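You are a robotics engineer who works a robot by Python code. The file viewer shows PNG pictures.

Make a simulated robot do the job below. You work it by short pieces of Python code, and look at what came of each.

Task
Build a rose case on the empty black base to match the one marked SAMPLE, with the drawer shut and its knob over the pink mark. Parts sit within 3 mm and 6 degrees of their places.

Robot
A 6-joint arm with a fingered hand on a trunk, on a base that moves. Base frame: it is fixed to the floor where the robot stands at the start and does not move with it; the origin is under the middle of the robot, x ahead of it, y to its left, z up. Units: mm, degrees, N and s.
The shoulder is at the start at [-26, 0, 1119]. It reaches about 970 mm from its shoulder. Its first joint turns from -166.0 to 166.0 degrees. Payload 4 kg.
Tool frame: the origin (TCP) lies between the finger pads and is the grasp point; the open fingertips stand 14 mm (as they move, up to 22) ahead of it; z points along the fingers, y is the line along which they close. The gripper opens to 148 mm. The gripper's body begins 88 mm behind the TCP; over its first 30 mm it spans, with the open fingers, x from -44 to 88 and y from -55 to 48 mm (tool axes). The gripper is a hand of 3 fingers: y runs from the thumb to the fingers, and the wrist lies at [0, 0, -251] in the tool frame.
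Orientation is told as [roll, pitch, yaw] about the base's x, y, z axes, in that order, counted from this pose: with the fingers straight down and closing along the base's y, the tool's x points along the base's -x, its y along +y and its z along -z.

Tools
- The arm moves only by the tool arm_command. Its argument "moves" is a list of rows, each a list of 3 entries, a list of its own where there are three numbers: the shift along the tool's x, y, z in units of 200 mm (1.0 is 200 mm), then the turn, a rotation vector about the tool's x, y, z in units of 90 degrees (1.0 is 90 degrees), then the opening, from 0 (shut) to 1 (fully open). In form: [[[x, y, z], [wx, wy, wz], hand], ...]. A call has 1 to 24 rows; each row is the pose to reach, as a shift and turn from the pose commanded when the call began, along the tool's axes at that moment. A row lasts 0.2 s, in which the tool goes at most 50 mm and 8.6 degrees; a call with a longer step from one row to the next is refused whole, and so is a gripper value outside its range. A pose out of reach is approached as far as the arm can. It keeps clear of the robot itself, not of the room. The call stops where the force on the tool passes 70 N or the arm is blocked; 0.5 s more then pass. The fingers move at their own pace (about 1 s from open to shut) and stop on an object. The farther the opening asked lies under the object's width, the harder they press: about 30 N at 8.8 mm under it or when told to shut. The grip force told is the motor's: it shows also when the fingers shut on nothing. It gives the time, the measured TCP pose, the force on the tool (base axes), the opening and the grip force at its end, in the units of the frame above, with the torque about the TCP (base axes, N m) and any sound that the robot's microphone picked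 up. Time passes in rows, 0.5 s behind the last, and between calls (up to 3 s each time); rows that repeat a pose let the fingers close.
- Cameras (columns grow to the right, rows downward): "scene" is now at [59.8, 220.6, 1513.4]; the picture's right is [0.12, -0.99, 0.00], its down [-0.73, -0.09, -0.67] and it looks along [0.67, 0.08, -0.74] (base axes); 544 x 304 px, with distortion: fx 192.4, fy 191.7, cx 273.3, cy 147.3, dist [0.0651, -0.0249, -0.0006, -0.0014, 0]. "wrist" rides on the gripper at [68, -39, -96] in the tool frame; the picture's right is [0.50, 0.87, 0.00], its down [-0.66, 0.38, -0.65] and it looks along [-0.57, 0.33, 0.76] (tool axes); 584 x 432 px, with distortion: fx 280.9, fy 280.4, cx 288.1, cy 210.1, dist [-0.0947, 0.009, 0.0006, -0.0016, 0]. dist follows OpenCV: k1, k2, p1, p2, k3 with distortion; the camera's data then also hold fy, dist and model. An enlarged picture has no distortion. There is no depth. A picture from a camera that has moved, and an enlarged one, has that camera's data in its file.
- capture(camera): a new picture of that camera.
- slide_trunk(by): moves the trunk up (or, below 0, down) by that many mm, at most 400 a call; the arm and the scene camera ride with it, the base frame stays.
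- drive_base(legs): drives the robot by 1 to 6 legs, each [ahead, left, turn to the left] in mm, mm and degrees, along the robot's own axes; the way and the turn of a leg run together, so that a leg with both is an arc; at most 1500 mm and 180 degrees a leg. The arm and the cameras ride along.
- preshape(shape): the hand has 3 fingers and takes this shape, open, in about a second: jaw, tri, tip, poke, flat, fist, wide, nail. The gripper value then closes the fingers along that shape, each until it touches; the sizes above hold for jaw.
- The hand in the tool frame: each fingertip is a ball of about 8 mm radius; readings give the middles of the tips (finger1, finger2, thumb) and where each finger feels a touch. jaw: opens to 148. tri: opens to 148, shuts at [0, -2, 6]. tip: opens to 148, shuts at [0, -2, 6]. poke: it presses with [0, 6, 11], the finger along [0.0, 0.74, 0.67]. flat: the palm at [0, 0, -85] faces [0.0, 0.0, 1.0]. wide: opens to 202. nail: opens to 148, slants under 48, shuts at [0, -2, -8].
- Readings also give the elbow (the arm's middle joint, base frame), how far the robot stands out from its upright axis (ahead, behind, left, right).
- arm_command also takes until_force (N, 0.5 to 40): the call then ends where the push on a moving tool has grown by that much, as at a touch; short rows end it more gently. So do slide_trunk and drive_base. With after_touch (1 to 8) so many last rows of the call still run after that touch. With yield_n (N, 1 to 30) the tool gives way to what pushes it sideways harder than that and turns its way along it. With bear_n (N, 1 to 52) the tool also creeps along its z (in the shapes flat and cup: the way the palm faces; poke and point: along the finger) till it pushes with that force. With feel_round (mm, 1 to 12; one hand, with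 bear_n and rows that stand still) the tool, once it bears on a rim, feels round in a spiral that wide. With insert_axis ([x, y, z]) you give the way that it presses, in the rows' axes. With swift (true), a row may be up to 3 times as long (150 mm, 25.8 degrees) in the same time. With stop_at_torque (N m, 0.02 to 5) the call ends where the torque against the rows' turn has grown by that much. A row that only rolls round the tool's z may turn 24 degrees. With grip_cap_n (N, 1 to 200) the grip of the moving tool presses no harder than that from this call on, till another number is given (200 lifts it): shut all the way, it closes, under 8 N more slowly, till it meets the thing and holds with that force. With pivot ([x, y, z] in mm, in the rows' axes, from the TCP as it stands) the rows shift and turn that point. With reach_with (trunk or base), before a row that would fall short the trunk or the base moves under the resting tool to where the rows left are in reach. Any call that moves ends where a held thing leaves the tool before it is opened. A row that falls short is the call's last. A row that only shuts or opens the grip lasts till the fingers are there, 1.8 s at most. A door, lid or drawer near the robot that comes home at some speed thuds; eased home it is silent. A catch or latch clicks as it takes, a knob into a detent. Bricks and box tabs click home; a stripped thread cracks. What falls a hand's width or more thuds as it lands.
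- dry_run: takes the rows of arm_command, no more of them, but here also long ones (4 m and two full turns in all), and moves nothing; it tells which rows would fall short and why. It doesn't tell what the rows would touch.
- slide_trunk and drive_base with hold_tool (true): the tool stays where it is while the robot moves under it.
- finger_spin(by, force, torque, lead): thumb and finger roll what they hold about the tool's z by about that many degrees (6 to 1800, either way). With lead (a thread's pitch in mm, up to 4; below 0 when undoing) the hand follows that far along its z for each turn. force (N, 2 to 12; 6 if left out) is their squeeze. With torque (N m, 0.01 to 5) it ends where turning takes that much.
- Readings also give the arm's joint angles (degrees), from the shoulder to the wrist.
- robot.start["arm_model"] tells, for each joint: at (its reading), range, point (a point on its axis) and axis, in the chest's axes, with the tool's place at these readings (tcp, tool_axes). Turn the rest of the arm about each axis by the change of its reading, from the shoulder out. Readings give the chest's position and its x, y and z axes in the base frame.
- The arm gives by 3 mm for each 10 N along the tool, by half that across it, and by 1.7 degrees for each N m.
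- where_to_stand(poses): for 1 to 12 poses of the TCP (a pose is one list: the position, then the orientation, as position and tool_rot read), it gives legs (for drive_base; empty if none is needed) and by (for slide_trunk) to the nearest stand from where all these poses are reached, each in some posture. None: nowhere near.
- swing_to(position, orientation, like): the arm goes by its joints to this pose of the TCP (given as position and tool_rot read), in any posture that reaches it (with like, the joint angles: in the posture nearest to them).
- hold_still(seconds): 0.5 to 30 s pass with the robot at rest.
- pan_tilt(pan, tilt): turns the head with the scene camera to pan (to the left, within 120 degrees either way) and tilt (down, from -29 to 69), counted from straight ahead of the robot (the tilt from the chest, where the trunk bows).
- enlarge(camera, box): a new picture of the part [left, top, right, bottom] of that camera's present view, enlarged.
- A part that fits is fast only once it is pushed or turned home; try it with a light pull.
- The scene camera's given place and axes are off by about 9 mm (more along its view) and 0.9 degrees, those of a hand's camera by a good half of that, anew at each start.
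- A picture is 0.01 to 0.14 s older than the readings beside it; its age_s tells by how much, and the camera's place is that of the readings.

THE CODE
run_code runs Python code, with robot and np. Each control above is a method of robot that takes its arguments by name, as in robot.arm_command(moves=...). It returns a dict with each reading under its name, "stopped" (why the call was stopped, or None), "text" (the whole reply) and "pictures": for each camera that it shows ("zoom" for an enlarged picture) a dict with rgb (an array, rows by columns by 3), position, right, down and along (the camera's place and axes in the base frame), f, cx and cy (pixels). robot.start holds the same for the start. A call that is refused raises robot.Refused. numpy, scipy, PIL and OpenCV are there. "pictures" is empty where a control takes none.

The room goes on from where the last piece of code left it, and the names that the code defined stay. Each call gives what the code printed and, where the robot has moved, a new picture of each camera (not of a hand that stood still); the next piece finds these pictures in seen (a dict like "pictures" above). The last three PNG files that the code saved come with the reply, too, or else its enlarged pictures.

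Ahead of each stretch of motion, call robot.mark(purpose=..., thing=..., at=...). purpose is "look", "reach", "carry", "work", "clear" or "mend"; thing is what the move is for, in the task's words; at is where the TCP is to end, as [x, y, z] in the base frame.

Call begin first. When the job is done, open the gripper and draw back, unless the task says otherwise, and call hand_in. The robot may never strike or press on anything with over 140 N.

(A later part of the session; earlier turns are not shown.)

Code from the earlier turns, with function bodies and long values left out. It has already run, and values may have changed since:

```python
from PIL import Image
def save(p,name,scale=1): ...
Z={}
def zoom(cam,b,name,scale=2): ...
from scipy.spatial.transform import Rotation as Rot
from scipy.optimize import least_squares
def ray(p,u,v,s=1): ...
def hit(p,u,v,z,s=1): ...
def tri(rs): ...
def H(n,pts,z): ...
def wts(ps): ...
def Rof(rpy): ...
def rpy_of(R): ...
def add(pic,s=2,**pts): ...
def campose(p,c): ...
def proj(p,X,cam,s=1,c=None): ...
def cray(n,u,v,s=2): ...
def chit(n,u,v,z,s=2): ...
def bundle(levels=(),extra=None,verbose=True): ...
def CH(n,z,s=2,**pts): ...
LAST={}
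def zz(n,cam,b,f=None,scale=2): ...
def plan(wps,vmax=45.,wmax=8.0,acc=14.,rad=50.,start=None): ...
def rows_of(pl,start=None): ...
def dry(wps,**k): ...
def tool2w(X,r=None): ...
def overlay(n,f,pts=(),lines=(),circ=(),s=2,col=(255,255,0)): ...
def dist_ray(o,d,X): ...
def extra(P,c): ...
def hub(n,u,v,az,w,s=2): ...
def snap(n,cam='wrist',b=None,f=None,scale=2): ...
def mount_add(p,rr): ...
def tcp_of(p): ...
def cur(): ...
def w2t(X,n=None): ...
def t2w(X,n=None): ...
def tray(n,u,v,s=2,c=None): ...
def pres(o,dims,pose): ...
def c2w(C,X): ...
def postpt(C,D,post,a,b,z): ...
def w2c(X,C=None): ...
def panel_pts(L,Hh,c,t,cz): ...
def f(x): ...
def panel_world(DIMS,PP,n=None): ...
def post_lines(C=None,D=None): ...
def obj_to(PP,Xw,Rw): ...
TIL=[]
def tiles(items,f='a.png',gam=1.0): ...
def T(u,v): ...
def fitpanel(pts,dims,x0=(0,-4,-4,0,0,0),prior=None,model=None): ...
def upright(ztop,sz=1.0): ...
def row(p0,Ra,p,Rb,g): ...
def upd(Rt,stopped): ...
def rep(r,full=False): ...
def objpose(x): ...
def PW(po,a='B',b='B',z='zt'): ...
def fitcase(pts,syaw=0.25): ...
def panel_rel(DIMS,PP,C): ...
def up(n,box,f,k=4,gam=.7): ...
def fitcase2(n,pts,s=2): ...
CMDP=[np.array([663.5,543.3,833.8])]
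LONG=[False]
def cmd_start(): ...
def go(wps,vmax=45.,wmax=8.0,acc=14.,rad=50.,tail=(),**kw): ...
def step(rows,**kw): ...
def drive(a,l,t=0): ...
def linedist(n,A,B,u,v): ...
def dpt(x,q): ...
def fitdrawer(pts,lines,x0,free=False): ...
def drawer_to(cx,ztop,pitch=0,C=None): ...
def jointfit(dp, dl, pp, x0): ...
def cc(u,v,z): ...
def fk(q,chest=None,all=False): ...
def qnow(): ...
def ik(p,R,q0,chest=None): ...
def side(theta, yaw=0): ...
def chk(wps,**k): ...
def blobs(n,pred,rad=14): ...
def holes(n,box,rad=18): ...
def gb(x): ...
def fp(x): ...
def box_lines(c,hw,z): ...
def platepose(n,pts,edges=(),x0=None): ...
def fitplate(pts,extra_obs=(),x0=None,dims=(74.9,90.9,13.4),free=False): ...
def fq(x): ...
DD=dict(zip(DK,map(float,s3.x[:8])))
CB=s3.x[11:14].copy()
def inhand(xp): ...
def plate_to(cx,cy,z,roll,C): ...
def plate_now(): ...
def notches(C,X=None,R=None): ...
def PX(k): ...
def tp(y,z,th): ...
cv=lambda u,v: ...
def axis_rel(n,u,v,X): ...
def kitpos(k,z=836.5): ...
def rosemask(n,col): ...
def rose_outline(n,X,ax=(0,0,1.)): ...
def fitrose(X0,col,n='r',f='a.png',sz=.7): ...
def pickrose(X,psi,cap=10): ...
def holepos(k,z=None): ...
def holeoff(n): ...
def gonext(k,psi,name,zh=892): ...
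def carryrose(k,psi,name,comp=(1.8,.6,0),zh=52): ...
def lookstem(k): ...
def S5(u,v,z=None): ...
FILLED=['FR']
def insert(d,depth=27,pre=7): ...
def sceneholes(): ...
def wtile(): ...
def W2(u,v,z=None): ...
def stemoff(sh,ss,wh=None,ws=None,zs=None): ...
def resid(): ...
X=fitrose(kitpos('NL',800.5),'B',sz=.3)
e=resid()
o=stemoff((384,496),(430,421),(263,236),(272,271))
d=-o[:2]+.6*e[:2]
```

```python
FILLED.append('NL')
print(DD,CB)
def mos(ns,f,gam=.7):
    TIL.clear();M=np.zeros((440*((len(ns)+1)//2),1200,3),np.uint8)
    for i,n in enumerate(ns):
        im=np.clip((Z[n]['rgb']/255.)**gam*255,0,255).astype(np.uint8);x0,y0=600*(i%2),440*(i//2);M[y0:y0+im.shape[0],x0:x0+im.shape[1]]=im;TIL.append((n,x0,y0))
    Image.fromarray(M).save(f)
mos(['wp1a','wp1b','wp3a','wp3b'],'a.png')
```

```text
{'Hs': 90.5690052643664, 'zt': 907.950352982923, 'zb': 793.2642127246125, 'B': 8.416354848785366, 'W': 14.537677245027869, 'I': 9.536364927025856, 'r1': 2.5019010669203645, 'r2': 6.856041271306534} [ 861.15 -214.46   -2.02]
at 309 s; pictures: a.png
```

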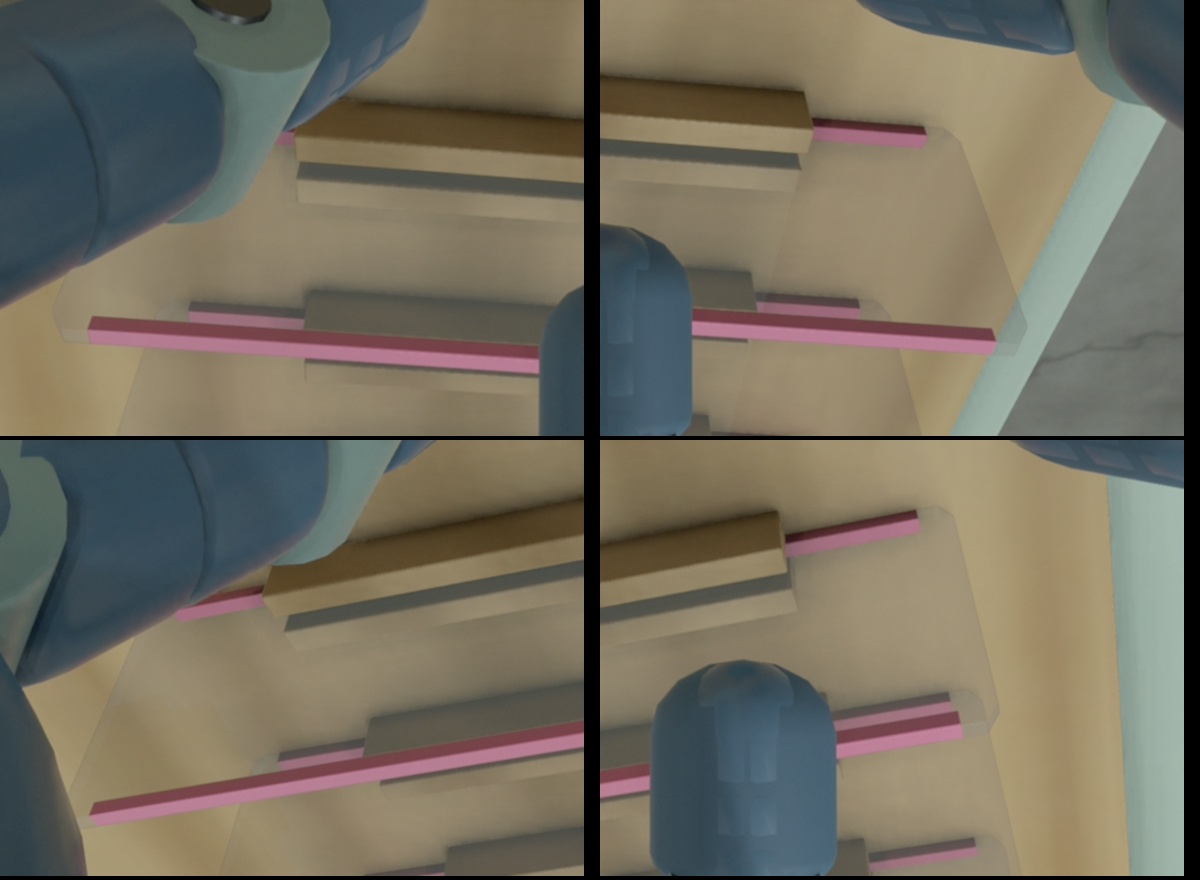

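```python
def crops(src,boxes,f,k=4,gam=1.,con=1.):
    im=Image.open(src);W=max(b[2]-b[0] for b in boxes)*k;H=max(b[3]-b[1] for b in boxes)*k;nc=3 if len(boxes)>4 else 2
    M=Image.new('RGB',(W*nc,H*(-(-len(boxes)//nc))));CR.clear()
    for i,b in enumerate(boxes):
        c=np.asarray(im.crop(b).resize(((b[2]-b[0])*k,(b[3]-b[1])*k),Image.LANCZOS),float)
        m=np.median(c.reshape(-1,3),0);c=np.clip(((c-m)*con+m).clip(0,255)/255,0,1)**gam*255
        M.paste(Image.fromarray(c.astype(np.uint8)),(W*(i%nc),H*(i//nc)));CR.append((b,W*(i%nc),H*(i//nc),W,H,k))
    M.save(f)
def U(u,v):
    for b,x0,y0,W,H,k in CR:
        if x0<=u<x0+W and y0<=v<y0+H: return (b[0]+(u-x0+.5)/k-.5,b[1]+(v-y0+.5)/k-.5)
CR=[]
crops('a.png',[(35,275,135,375),(950,285,1050,385),(885,95,985,195),(55,760,155,860),(920,670,1020,770),(880,475,980,575)],'b.png',4,con=2.5)
```

```text
at 309 s; pictures: b.png
```

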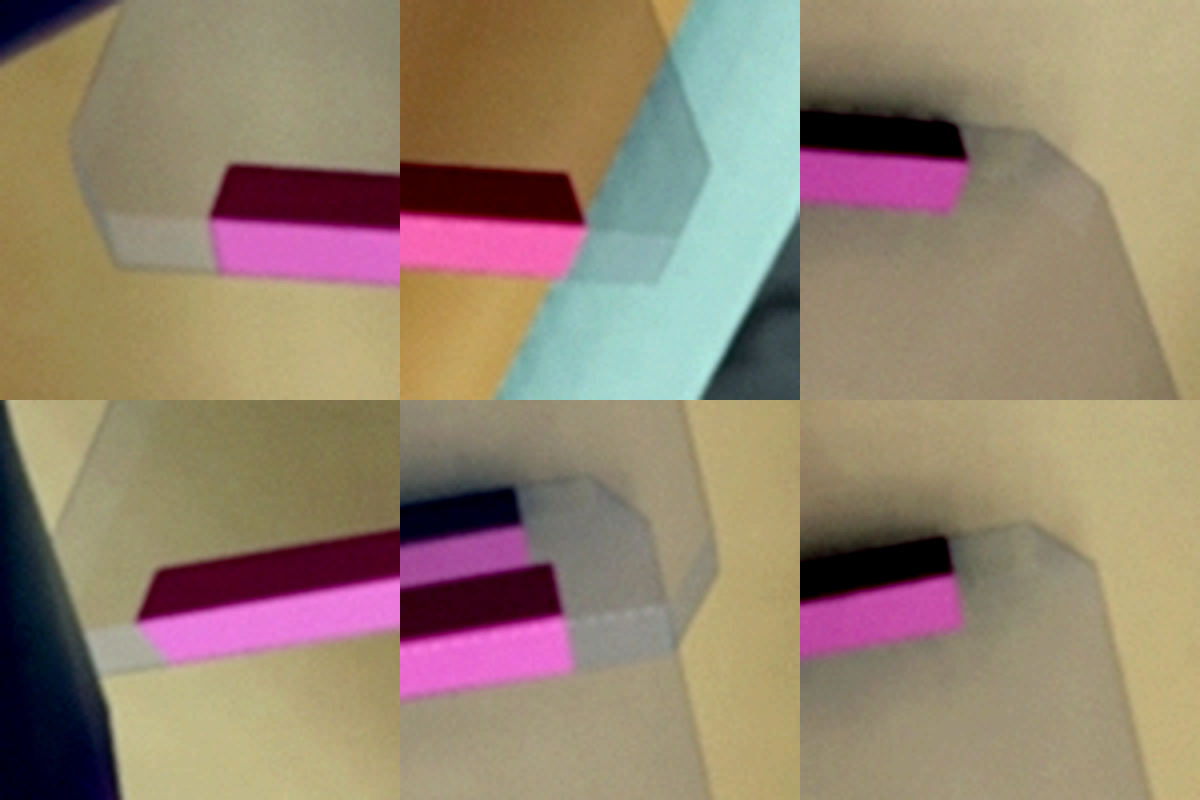

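```python
def ppt(k,D):
    """k: kind, sx, sy. pane frame: origin top middle, z up"""
    kind,sx,sy=k;L,H,c,cz,Ls,hs,t=D
    x={'t':Ls/2,'u':Ls/2,'v':Ls/2,'b':Ls/2,'c':L/2-c,'d':L/2,'e':L/2,'f':L/2-c}[kind];z={'t':0,'u':-hs,'v':-H+hs,'b':-H,'c':0,'d':-cz,'e':-H+cz,'f':-H}[kind]
    return np.array([sx*x,sy*t/2,z])
obs=[(('u',1,-1),230,165),(('t',1,-1),211,217),(('t',1,1),218,273),(('c',1,-1),105,213),(('c',1,1),118,267),(('d',1,-1),70,137),
(('u',-1,-1),568,174),(('t',-1,-1),585,226),(('t',-1,1),567,279),(('c',-1,-1),676,233),(('c',-1,1),657,285),(('d',-1,-1),711,163),
(('b',-1,-1),959,122),(('v',-1,-1),968,160),(('v',-1,1),950,213),(('f',-1,-1),1034,132),(('e',-1,-1),1103,188),
(('u',1,-1),158,569),(('t',1,-1),138,622),(('t',1,1),166,665),
(('u',-1,-1),553,563),(('t',-1,-1),562,616),(('t',-1,1),575,670),(('c',-1,-1),668,603),(('c',-1,1),677,652),(('d',-1,1),719,572),
(('b',-1,-1),947,536),(('v',-1,-1),954,573),(('v',-1,1),963,625),(('f',-1,-1),1028,521),(('e',-1,-1),1096,563)]
O=[(k,T(*U(u,v))) for k,u,v in obs]
def g(x):
    D=x[:7];Rw=Rot.from_euler('xyz',[x[11],0,x[10]],degrees=True).as_matrix();r=[]
    for k,(n,u,v) in O:
        X=Rw@ppt(k,D)+x[7:10]+(x[12:15] if n.startswith('wp1') else -x[12:15]);r+=list((proj(Z[n],X,'wrist',2)[0]-[u,v])/2)
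    return np.r_[r,x[12:15]/.5,(x[9]-D[1]-788)/1.,(D[0]-164.2)/.4,x[11]/2]
s=least_squares(g,np.r_[164,57,2.5,4,150,3,3,662,345,846,-.7,0,0,0,0],loss='soft_l1');print(s.x,np.sqrt(np.mean(s.fun**2)));print(np.sqrt(np.diag(np.linalg.inv(s.jac.T@s.jac))))
PD=s.x[:7].copy();P4=s.x[7:12].copy()
```

```text
[164.1   54.91   2.46   3.93 151.25   2.9    3.16 661.88 344.56 841.94  -1.    -0.3    0.21  -0.07  -0.57] 0.5161864299335107
[0.4  0.31 0.1  0.14 0.4  0.12 0.12 0.09 0.43 0.38 0.05 0.25 0.12 0.1  0.1 ]
at 309 s; pictures: none, as the robot has not moved
```

```python
CB=np.array([861.6,-215.0,-2.05])
pf=c2w(CB,[85.9+3.5,0,966])[0];print(pf)
q=qnow()
for P,yaw in (([662,348,880],-1),([662,348,840],-1),([662,348,915],-1),(pf,-92),(pf+[0,0,10],-92),(pf-[0,0,61],-92)):
    q2,e_=ik(np.array(P,float),Rof([0,0,yaw]),q);print(P,q2,e_)
r=robot.where_to_stand(poses=[list(map(float,pf))+[0,0,-92],list(map(float,pf-[0,0,61]))+[0,0,-92],[662,348,840,0,0,-1]]);print(r['text'])
```

```text
[ 950.94 -218.2   966.  ]
[662, 348, 880] [-52.86  62.15  45.9   -6.85  67.3  -33.88] 1.246986815441177e-13
[662, 348, 840] [-52.5   65.55  45.66  -6.99  64.12 -33.83] 1.83030918026839e-13
[662, 348, 915] [-53.18  59.68  45.06  -6.73  70.62 -33.97] 5.190588753246589e-13
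[ 950.94 -218.2   966.  ] [ 1.33 61.91 25.61  0.18 84.55  0.53] 5.389818134088595e-13
[ 950.94 -218.2   976.  ] [ 1.34 62.13 23.51  0.18 86.43  0.54] 2.765168574089385e-13
[ 950.94 -218.2   905.  ] [ 1.32 63.74 31.93  0.18 76.4   0.52] 4.694597106338619e-13
legs: None
by: None
at 309 s; pictures: scene, wrist
```

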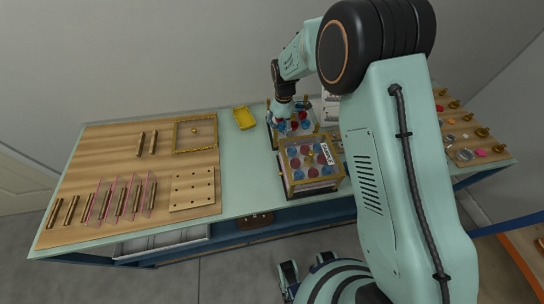

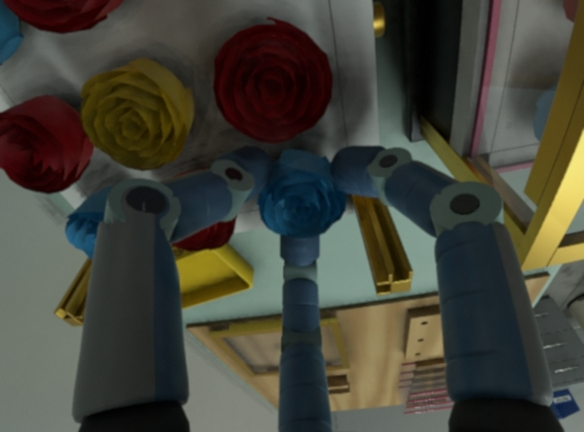

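```python
p=cur()[0]
for end in ([(pf,[0,0,-92],None),(pf-[0,0,61],None,None)],[([780,-100,985],[0,0,-40],None),(pf+[-40,30,19],[0,0,-92],None),(pf+[0,0,10],None,None),(pf,None,None)]):
    dry([(p+[0,0,100],None,None)]+end)
dry([(p+[0,0,80],None,None),([700,100,958],[0,0,20],None),([662,348,900],[0,0,-1],None),([662,348,840],None,None)])
r=robot.where_to_stand(poses=[[662,348,840,0,0,-1]]);print(r['text'])
r=robot.where_to_stand(poses=[list(map(float,pf))+[0,0,-92]]);print(r['text'])
```

```text
23 rows; every row is in reach
fingertips at the last pose, as now bent (base frame): [[963.0, -200.0, 900.0], [962.0, -239.0, 900.0], [928.0, -218.0, 900.0]]
23 rows; every row is in reach
fingertips at the last pose, as now bent (base frame): [[963.0, -200.0, 961.0], [962.0, -239.0, 961.0], [928.0, -218.0, 961.0]]
18 rows; every row is in reach
fingertips at the last pose, as now bent (base frame): [[643.0, 359.0, 834.0], [682.0, 358.0, 834.0], [662.0, 323.0, 834.0]]
legs: [[-75.0, 300.0, 0.0]]
by: 0.0
legs: None
by: None
at 309 s; pictures: scene, wrist
```

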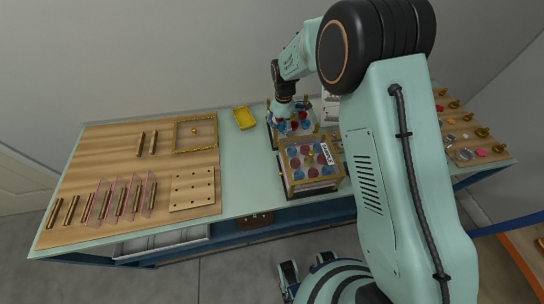

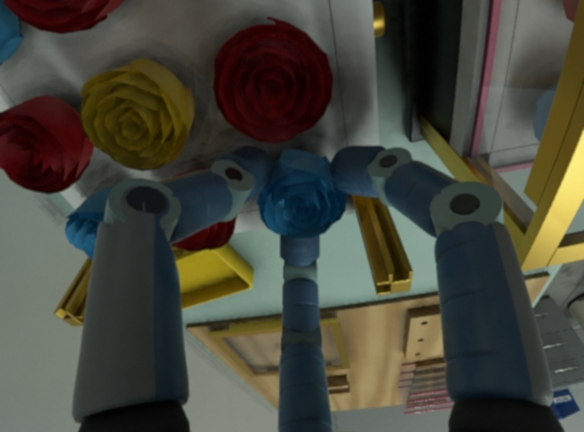

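```python
p=cur()[0]
robot.mark(purpose='clear',thing='blue rose 4',at=(p+[0,0,14]).round().tolist())
step([([0,0,0],45),([0,0,4],45),([0,0,14],45)])
robot.mark(purpose='reach',thing='clear pane (far side)',at=[662,348,839])
p=cur()[0]
go([(np.r_[p[:2],958],None,None),([740,60,958],[0,0,22],38),([668,325,925],[0,0,-1],30),([662,348,870],None,None)],rad=40)
def panetiles(P,yaw=-1,H=55,f='a.png'):
    Rw=Rof2(yaw)
    ax=cur()[1][:,0]
    tiles([('a1','wrist',np.array(P)+ax*77+[0,0,-3],40),('a2','wrist',np.array(P)+ax*77+[0,0,-H+3],30),('a3','wrist',np.array(P)-ax*77+[0,0,-3],30),('a4','wrist',np.array(P)-ax*77+[0,0,-H+3],30)],f,.7)
def Rof2(yaw): return Rot.from_euler('z',yaw,degrees=True).as_matrix()
panetiles(P4[:3])
```

```text
t 310.9 tcp [ 813.8  -162.14  894.69] [-0.06, -0.03, 44.97] | read [814.8, -162.0, 893.9] F [-0.1, 0.1, 0.5] T [-0.02, -0.01, -0.03] w 44.9 ff 0.1 stop None 
  q [-4.1, 38.3, 0.0, 86.4, -0.9, 47.5, -130.4] tips [[27.3, 14.5, 6.2], [-27.5, 14.9, 5.2], [0.0, -31.3, 6.3]] {}
t 314.6 tcp [660.33 349.23 868.97] [-0.04, 0.17, -0.77] | read [661.8, 350.1, 868.0] F [-0.1, -0.6, -0.1] T [0.02, 0.0, -0.03] w 29.0 ff 0.1 stop None 
  q [-52.9, 63.5, 0.0, 45.2, -6.8, 66.8, -34.1] tips [[20.3, 11.0, 6.5], [-20.2, 11.9, 6.1], [0.6, -23.7, 5.5]] {}
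  err [-1.67  1.23 -1.03]
at 315 s; pictures: scene, wrist, a.png
```

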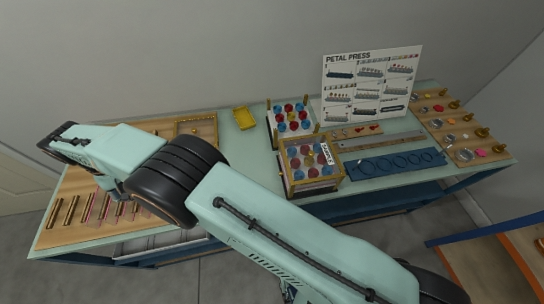

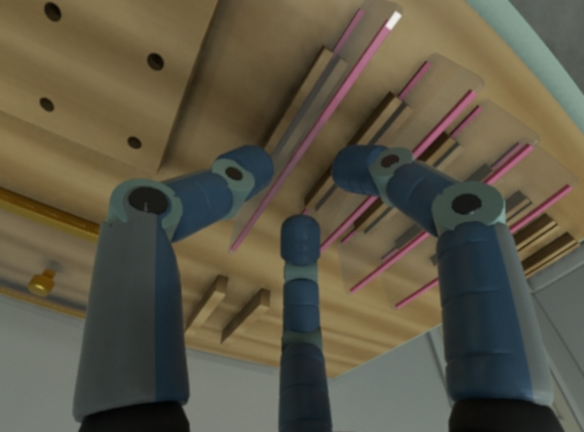

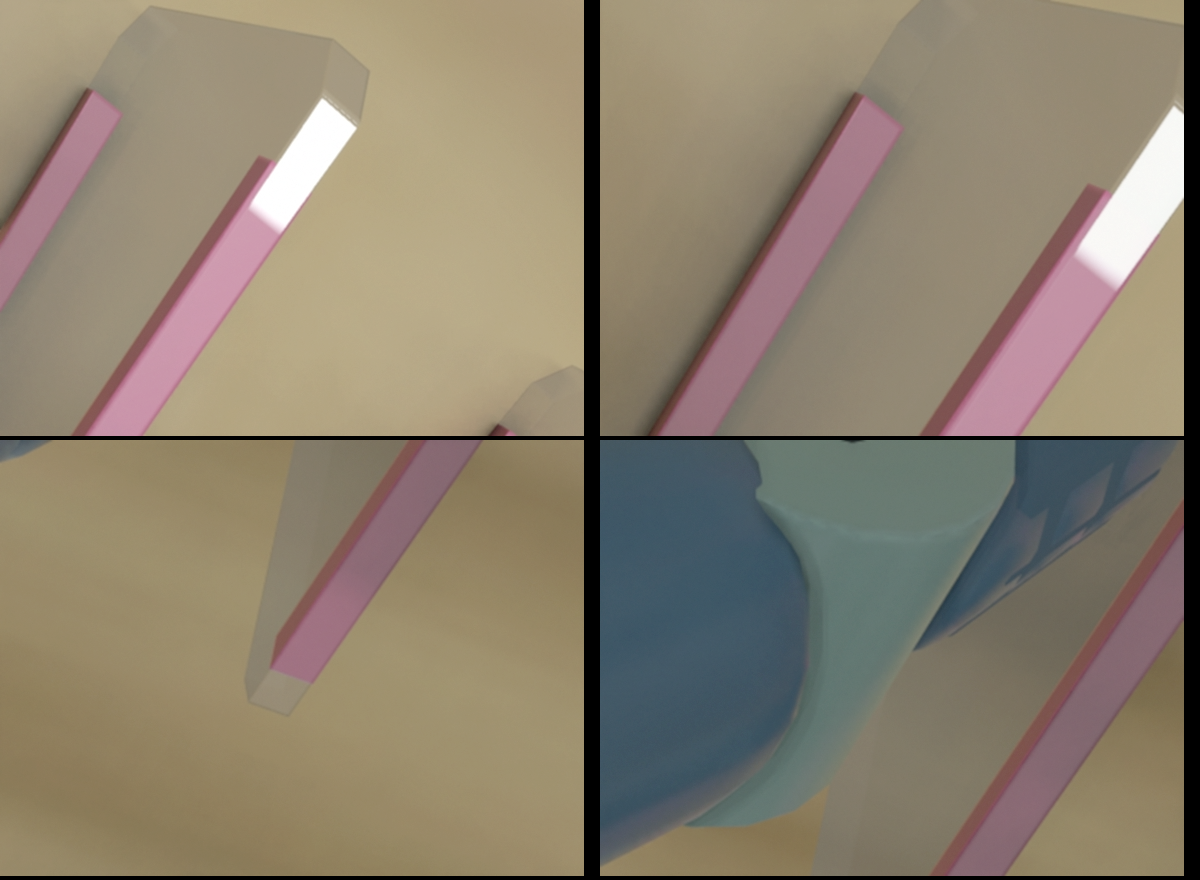

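```python
def ppt2(k): return ppt(k,PD)*[1,1,-1]
def pk(s): return (s[0],{'n':1,'f':-1}[s[1]],{'-':-1,'+':1}[s[2]])
def fitpane(pts,x0,prior=None,conv=None):
    """pts: {'tn-':(u,v)}; pane frame like the tool's (z down), origin top middle; returns its pose in the tool"""
    o=[(pk(k),T(*(conv(*uv) if conv else uv))) for k,uv in pts.items()]
    def g(x):
        Rp=Rot.from_rotvec(np.radians(x[3:])).as_matrix()
        r=np.concatenate([(proj(Z[n],t2w(Rp@ppt2(k)+x[:3])[0],'wrist',2)[0]-[u,v])/3 for k,(n,u,v) in o])
        return np.r_[r,prior(x)] if prior else r
    s=least_squares(g,np.array(x0,float),loss='soft_l1');sd=np.sqrt(np.diag(np.linalg.inv(s.jac.T@s.jac)))
    print('pose',s.x,'sd',sd,'rms',round(float(np.sqrt(np.mean(s.fun**2))),2));return s.x
PP=fitpane({'cn-':(324,97),'cn+':(356,126),'dn-':(332,40),'dn+':(369,71),'en-':(152,7),'un-':(259,156),'tn-':(273,161),'bn-':(87,89),'vn+':(121,113),
 'tf-':(271,667),'tf+':(313,683),'cf-':(249,702),'cf+':(288,716)},[0,-4,27,0,0,0],upright(842,1.5))
Xw,Rw=objpose(PP);print(Xw,rpy_of(Rw))
```

```text
pose [-0.78 -5.06 26.46 -0.03 -0.11  0.11] sd [0.05 0.05 0.12 0.14 0.09 0.04] rms 1.34
[660.96 344.14 842.51] [-0.01  0.07 -0.88]
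at 315 s; pictures: none, as the robot has not moved
```

```python
def pickpane(PP,depth=3.5,ym=-3.2):
    Xw,Rw=objpose(PP);yaw=rpy_of(Rw)[2];R=Rof([0,0,yaw]);pg=Xw-R@np.array([0,ym,-depth])
    return go([(pg+[0,0,14],R,26),(pg,R,24)],vmax=14,acc=7,rad=6,tail=[0],grip_cap_n=30)
pickpane(PP)
panetiles(objpose(PP*0+[0,-3.2,-3.5,0,0,0])[0])
```

```text
t 317.1 tcp [662.56 347.09 838.73] [0.04, 0.08, -0.74] | read [662.0, 346.6, 837.7] F [0.8, -0.1, -0.2] T [0.0, -0.01, 0.0] w 1.6 ff 30.3 stop None 
  q [-52.5, 65.7, 0.0, 45.8, -6.9, 63.9, -34.2] tips [[4.6, 4.2, 5.6], [-5.9, 4.2, 5.4], [0.3, -10.2, 6.4]] {'touch': [[3.0, 0.5, 5.9], [-2.8, 0.9, 6.3], [-0.3, -5.1, 5.8]]}
  err [ 1.56 -0.25 -0.28]
at 317 s; pictures: scene, wrist, a.png
```

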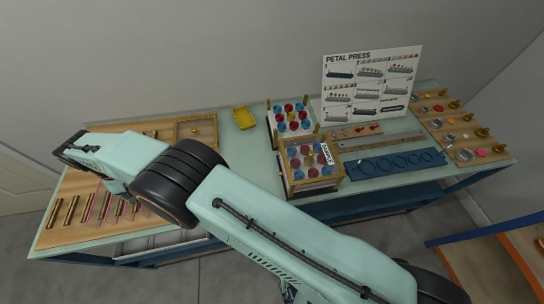

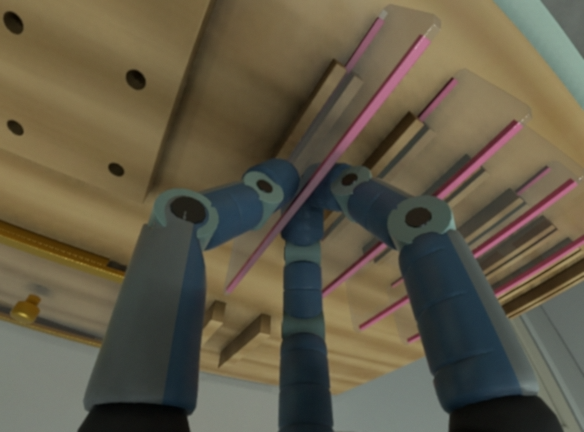

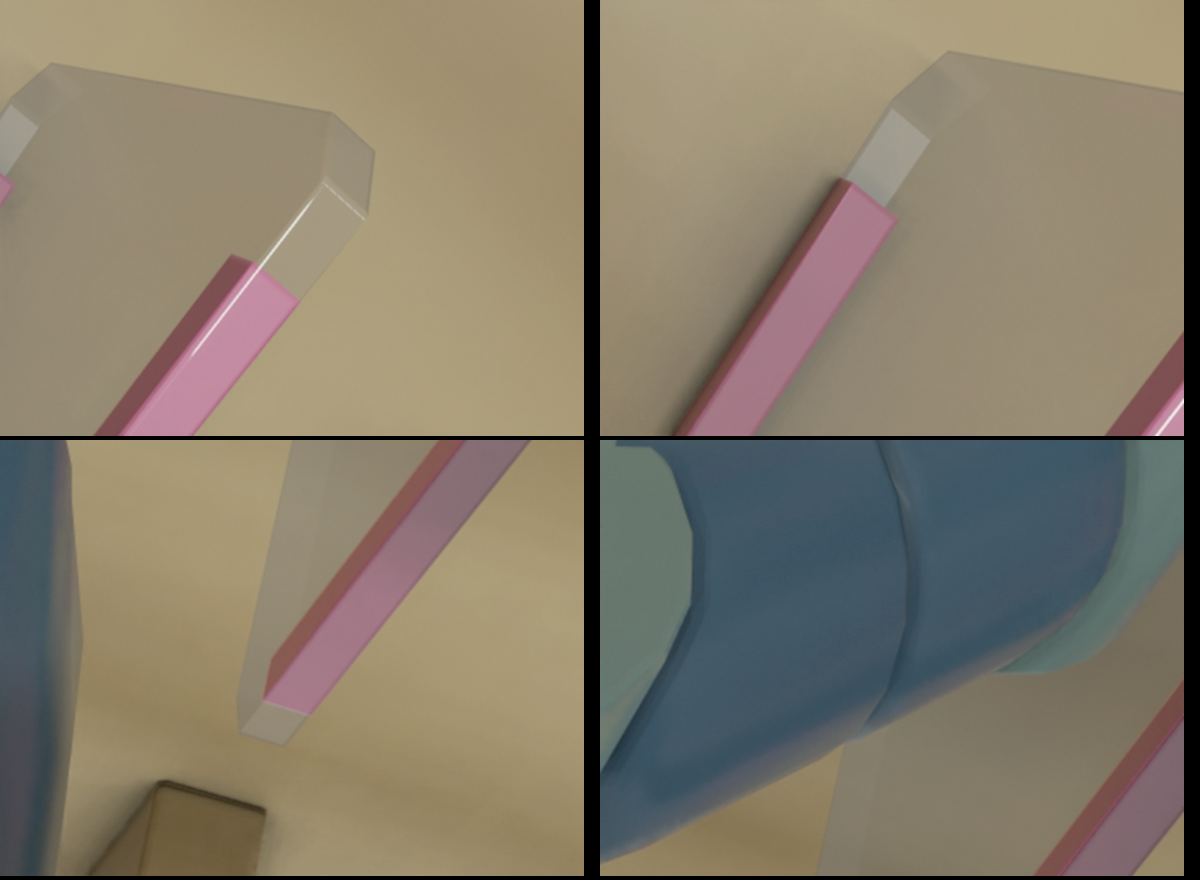

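```python
PP=fitpane({'cn-':(326,182),'cn+':(366,218),'dn-':(332,113),'dn+':(375,152),'en-':(949,51),'fn-':(892,103),'un-':(232,255),'tn-':(255,264),'tn+':(299,302),'bn-':(841,179),'vn+':(898,221),
 'tf-':(264,700),'tf+':(309,715),'cf-':(240,733),'cf+':(285,746)},[0,-3,-4,0,0,0],upright(842.5,1.5))
GL=85.9
def panegoal(sidek,zb,C=None,along=0.,lat=0.):
    """tool pose that puts the pane's bottom edge at height zb over the grooves of that side"""
    C=CB if C is None else C
    loc,yaw={'F':([GL,0],-90),'N':([-GL,0],-90),'L':([0,GL],0),'R':([0,-GL],0)}[sidek]
    Rw=Rof([0,0,C[2]+yaw]);Xw=c2w(C,[loc[0],loc[1],zb+PD[1]])[0]+Rw@[along,lat,0]
    return obj_to(PP,Xw,Rw)
pg,Rg=panegoal('F',DD['zt']+6);print(pg,rpy_of(Rg))
p=cur()[0]
wps=[(np.r_[p[:2],918],None,None),([770,160,975],[0,0,-42],None),([900,-130,984],Rg,None),(pg+[-3,3,13],None,None),(pg,None,None)]
if chk(wps,rad=32):
    robot.mark(purpose='carry',thing='clear pane (far side)',at=(pg-[0,0,62]).round().tolist())
    go(wps,rad=32)
    tiles([('a1','wrist',PW('FL'),30),('a2','wrist',PW('FR'),30),('a3','scene',PW('FL'),14),('a4','scene',PW('FR'),14)],'a.png',.7)
```

```text
pose [-0.57 -3.25 -4.46 -0.86 -0.22  0.08] sd [0.04 0.05 0.08 0.08 0.06 0.04] rms 1.12
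[ 950.65 -217.6   964.36] [ -0.86   0.22 -91.97]
19 rows; min [-52.76  40.76  20.71  -6.86  64.91 -34.36] max [ 1.38 64.42 66.89  0.42 87.79  7.18] end [ 1.38 64.42 20.71  0.42 87.79  0.45] err 0.0 maxstep [ 4.14  6.41 12.46  0.66  6.06  5.32]
t 321.4 tcp [ 948.   -217.03  967.39] [-1.07, 0.17, -91.95] | read [950.3, -218.1, 965.2] F [0.5, 0.3, -0.3] T [-0.02, -0.04, 0.0] w 3.0 ff 30.0 stop None 
  q [1.4, 64.0, 0.0, 21.3, 0.5, 87.7, 0.4] tips [[5.7, 3.9, 4.9], [-4.8, 4.3, 5.2], [0.3, -9.3, 5.4]] {'touch': [None, None, [-0.6, -3.6, 4.8]]}
  err [-2.65  0.56  3.03]
at 321 s; pictures: scene, wrist, a.png
```

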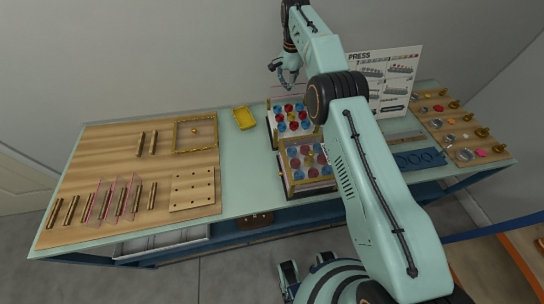

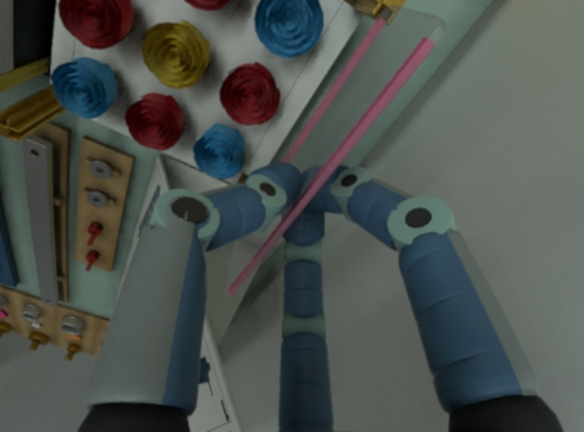

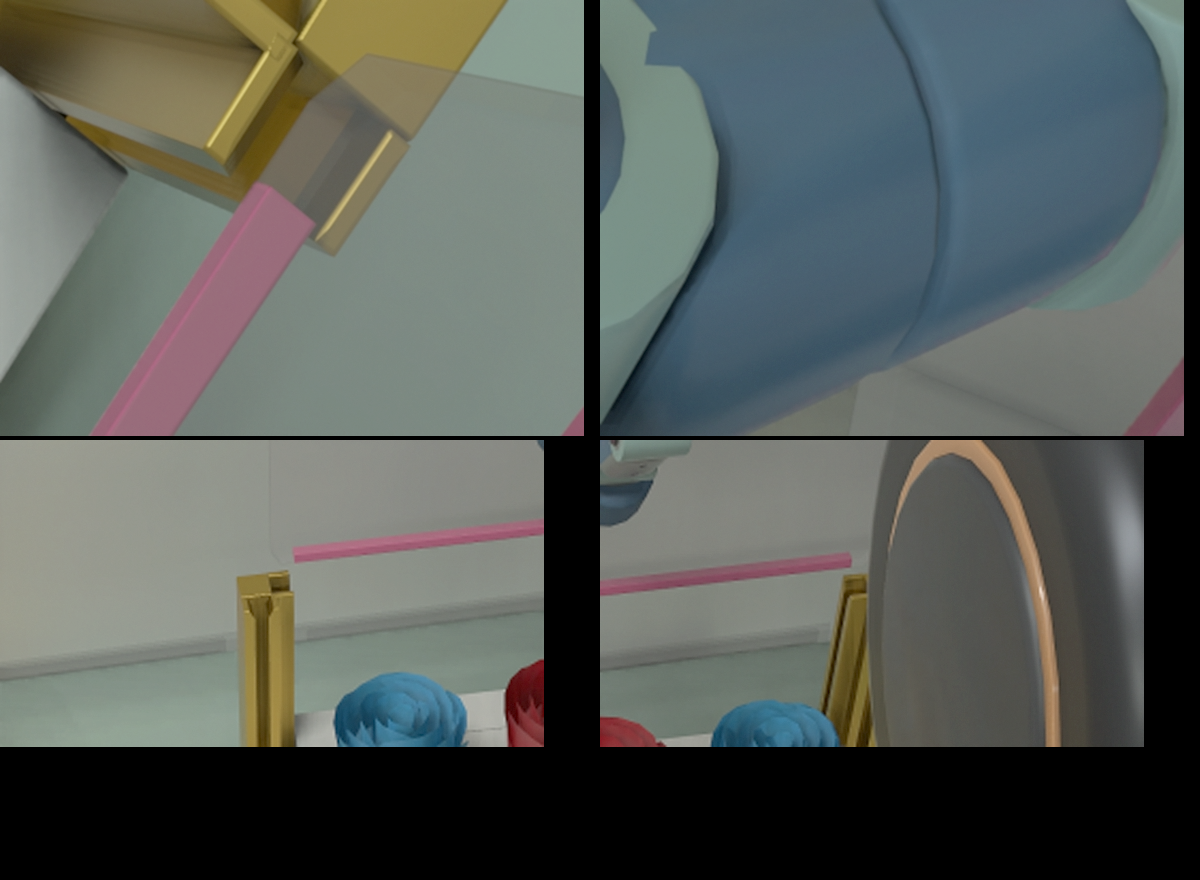

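```python
keepT=list(TIL)
crops('a.png',[(190,20,430,270),(215,525,335,645),(790,520,910,640)],'c.png',3)
tiles([('b1','wrist',t2w(PP[:3]+[77,0,3])[0],40),('b2','wrist',t2w(PP[:3]+[77,0,52])[0],30),('b3','wrist',t2w(PP[:3]+[-77,0,3])[0],30),('b4','wrist',PW('NR'),30)],'b.png',.7)
TB=list(TIL)
```

```text
at 321 s; pictures: c.png, b.png
```

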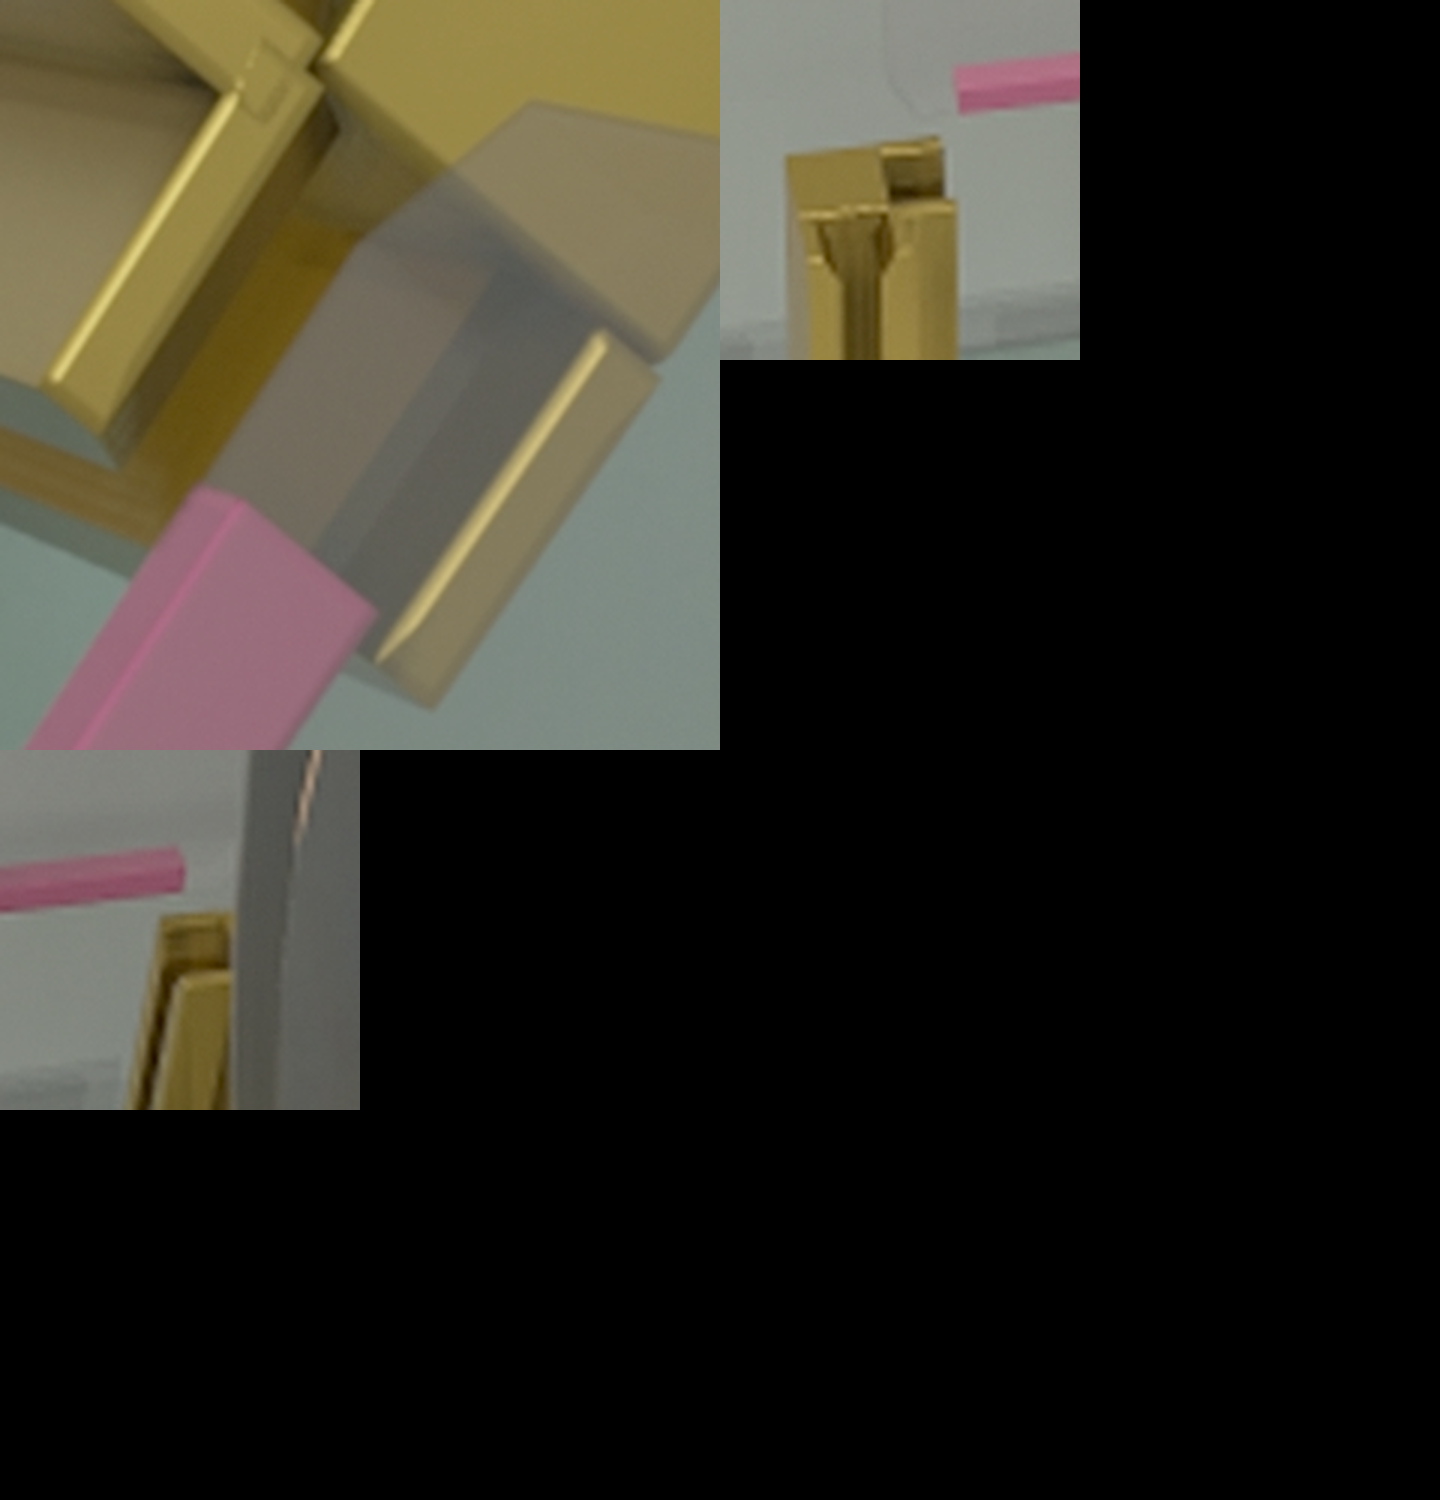

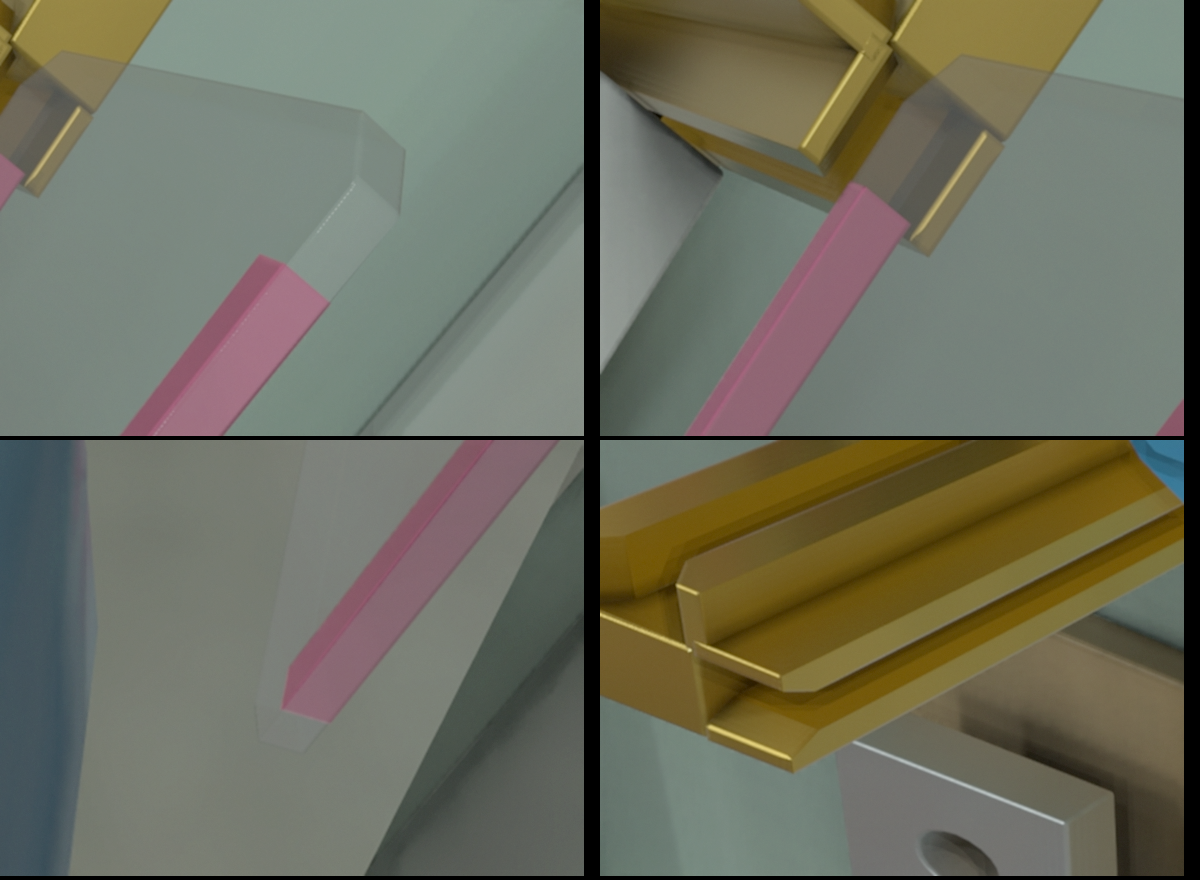

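```python
PP=fitpane({'cn-':(357,181),'cn+':(400,212),'dn-':(362,111),'dn+':(405,150),'un-':(262,256),'tn-':(283,263),'tn+':(329,303),'en-':(962,55),'fn-':(905,101),'bn-':(851,183),'vn-':(863,187),'vn+':(909,224),
 'tf-':(282,708),'tf+':(331,722),'uf-':(291,665),'cf-':(258,742),'cf+':(303,753)},PP)
C,dz=fitcase({('FL','B','B','zt'):(891,43),('FL','0','B','zt'):(1006,141),('FL','0','W','zt'):(929,256),('FL','I','W','zt'):(801,149),('NR','B','B','zt'):(692,651),('NR','W','0','zt'):(794,772),('NR','B','0','zt'):(706,738),('NR','W','I','zt'):(783,675),('NR','I','W','zt'):(698,589)},syaw=1.)
def panerel(C,dz=0):
    Q=panel_rel(PD,PP,C);Q[:,2]-=DD['zt']+dz;print('bottom near,bottom far,top near,top far (case frame, z over post tops)\n',Q);return Q
Q=panerel(C,dz)
C1,dz1=fitcase({('FL','B','B','zt'):(891,43),('FL','0','B','zt'):(1006,141),('FL','0','W','zt'):(929,256),('FL','I','W','zt'):(801,149)});Q1=panerel(C1,dz1)
# scene check of both strip ends against the posts
TIL[:]=keepT
for nm,uv,po,k,puv in (('left',(958,114),'FL',('0','W'),(941,137)),('right',(185,890),'FR',('0','W'),(161,916))):
    a=chit(*T(*U(*puv)),DD['zt'])-postpt(CB,DD,po,*k,'zt')
    for z in (6,7,8,9,10): print(nm,z,w2c(chit(*T(*U(*uv)),DD['zt']+z)-a,CB))
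```

```text
pose [-0.43 -2.21 -5.85  0.03 -0.28  0.06] sd [0.05 0.05 0.08 0.08 0.06 0.04] rms 1.23
case off [-0.41, 0.48, 1.03, -0.05] rms 1.11
bottom near,bottom far,top near,top far (case frame, z over post tops)
 [[ 83.54  82.16   9.24]
 [ 83.84 -81.94   9.55]
 [ 84.59  82.26  64.15]
 [ 84.89 -81.83  64.46]]
case off [-0.44, 0.41, 1.29, -0.02] rms 0.86
bottom near,bottom far,top near,top far (case frame, z over post tops)
 [[ 83.61  82.19   8.98]
 [ 83.81 -81.91   9.29]
 [ 84.67  82.29  63.88]
 [ 84.86 -81.8   64.19]]
left 6 [[ 86.77  75.04 913.95]]
left 7 [[ 85.66  75.22 914.95]]
left 8 [[ 84.54  75.41 915.95]]
left 9 [[ 83.43  75.6  916.95]]
left 10 [[ 82.32  75.78 917.95]]
right 6 [[ 87.13 -76.57 913.95]]
right 7 [[ 86.01 -76.12 914.95]]
right 8 [[ 84.9  -75.66 915.95]]
right 9 [[ 83.79 -75.21 916.95]]
right 10 [[ 82.67 -74.75 917.95]]
at 321 s; pictures: none, as the robot has not moved
```

```python
def panemove(sidek,zb,C,dz,along=-.4,lat=0.,k=.6,**kw):
    pg,Rg=panegoal(sidek,DD['zt']+dz+zb,C,along,lat);p,R=cur()
    e=(p+np.array(LAST['position']))/2-CMDP[0]
    d=pg-p+(k if LONG[0] else .3)*e;w=Rot.from_matrix(Rg@R.T).as_rotvec(degrees=True);print('d',d,'w',w,'e',e)
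    return step([(d*[.7,.7,.45],None,w*.6),(d,None,w)],**kw)
panemove('F',2.5,C,dz)
def panelook(po,po2,sc=None,f='b.png'):
    it=[('b1','wrist',t2w(PP[:3]+[77,0,3])[0],40),('b2','wrist',t2w(PP[:3]+[77,0,52])[0],30),('b3','wrist',t2w(PP[:3]+[-77,0,3])[0],30),('b4','wrist',PW(po2),30)]
    if sc: it+=[('b5','scene',PW(sc[0]),12),('b6','scene',PW(sc[1]),12)]
    tiles(it,f,.7)
panelook('FL','NR',('FL','FR'))
```

```text
d [ 0.35 -0.64 -5.68] w [ 0.07 -1.1  -0.1 ] e [-1.5   0.03  1.93]
t 322.1 tcp [ 949.99 -218.15  959.34] [0.04, 0.07, -91.91] | read [951.2, -219.2, 961.3] F [0.4, -0.1, -0.1] T [0.02, -0.01, 0.01] w 2.9 ff 30.1 stop None 
  q [1.4, 61.6, 0.0, 27.3, 0.3, 83.1, 0.4] tips [[5.7, 3.9, 4.9], [-4.8, 4.3, 5.2], [0.3, -9.3, 5.4]] {'touch': [None, None, [-0.3, -3.8, 4.8]]}
at 322 s; pictures: scene, wrist, b.png
```

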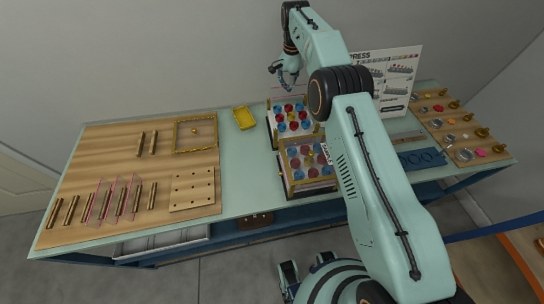

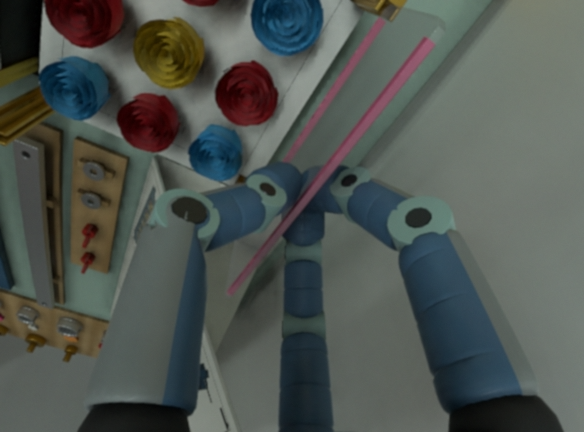

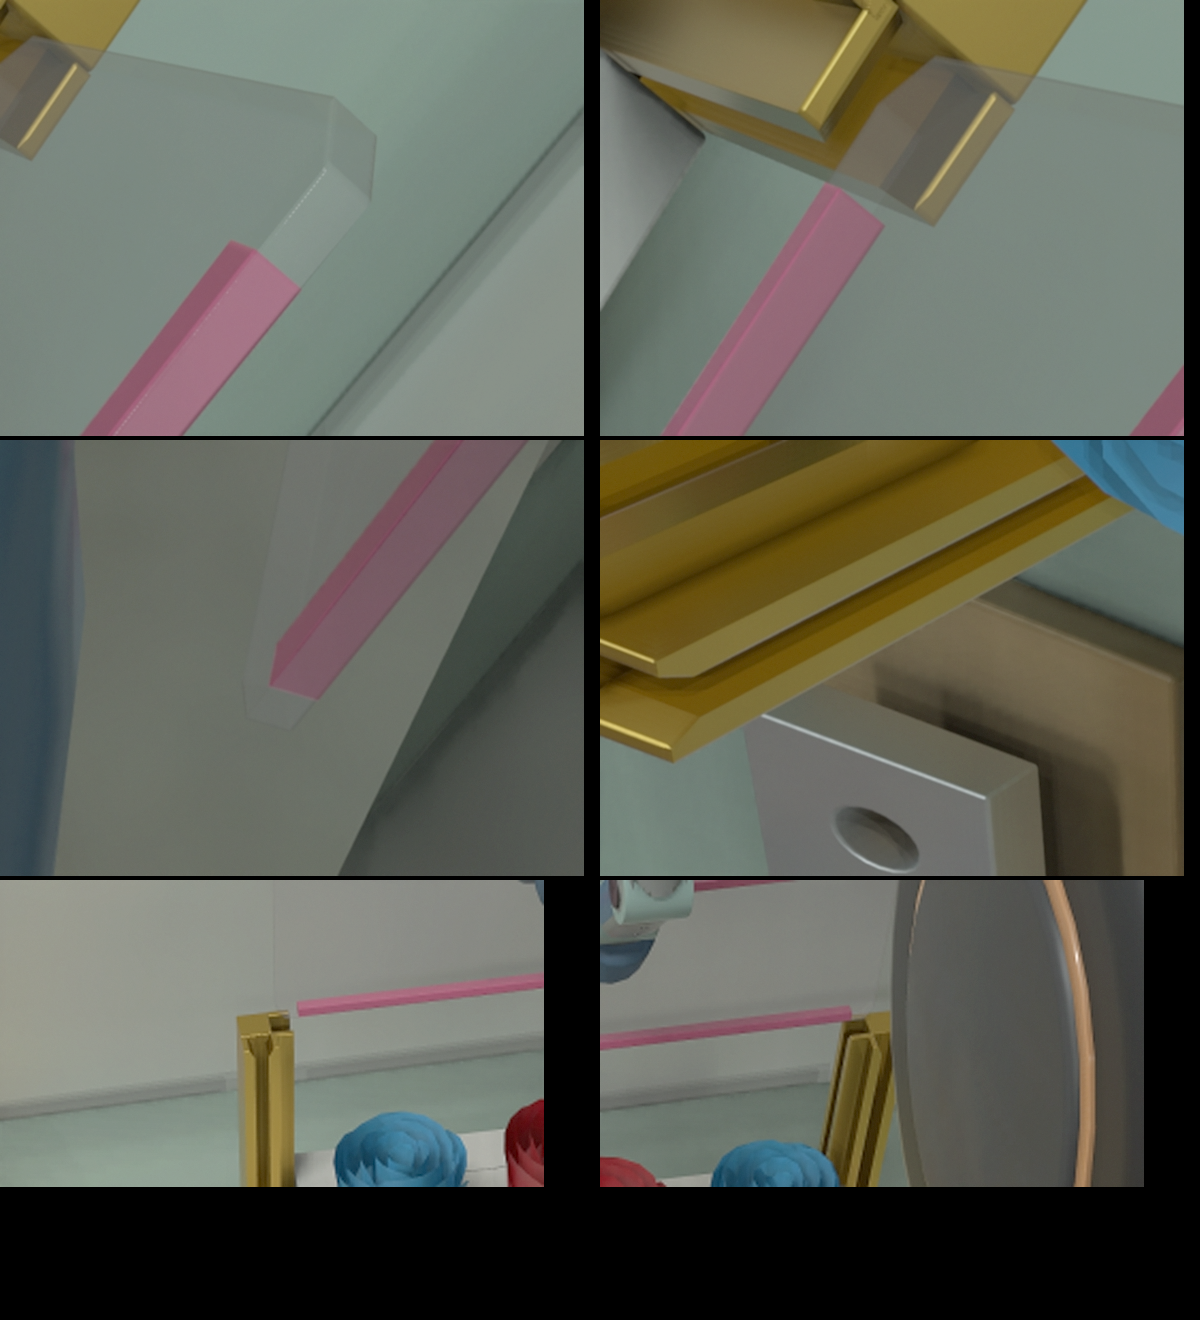

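```python
PP=fitpane({'cn-':(327,166),'cn+':(371,198),'dn-':(332,97),'dn+':(376,135),'un-':(231,241),'tn-':(253,249),'tn+':(300,289),'en-':(937,57),'fn-':(880,103),'bn-':(825,185),'vn-':(837,189),'vn+':(884,226),
 'tf-':(269,685),'tf+':(318,699),'uf-':(278,642)},PP)
C,dz=fitcase({('FL','0','B','zt'):(1018,105),('FL','0','W','zt'):(936,226),('FL','I','W','zt'):(799,112),('NR','W','0','zt'):(673,763),('NR','W','I','zt'):(660,661)},syaw=1.)
Q=panerel(C,dz)
crops('b.png',[(215,965,335,1085),(790,965,910,1085)],'c.png',5)
```

```text
pose [-0.43 -2.23 -5.82  0.01 -0.28  0.05] sd [0.04 0.05 0.09 0.09 0.06 0.04] rms 1.17
case off [1.27, 0.83, -0.91, -0.04] rms 1.49
bottom near,bottom far,top near,top far (case frame, z over post tops)
 [[ 84.82  80.61   2.9 ]
 [ 85.19 -83.48   3.51]
 [ 84.79  80.81  57.82]
 [ 85.17 -83.28  58.42]]
at 322 s; pictures: c.png
```

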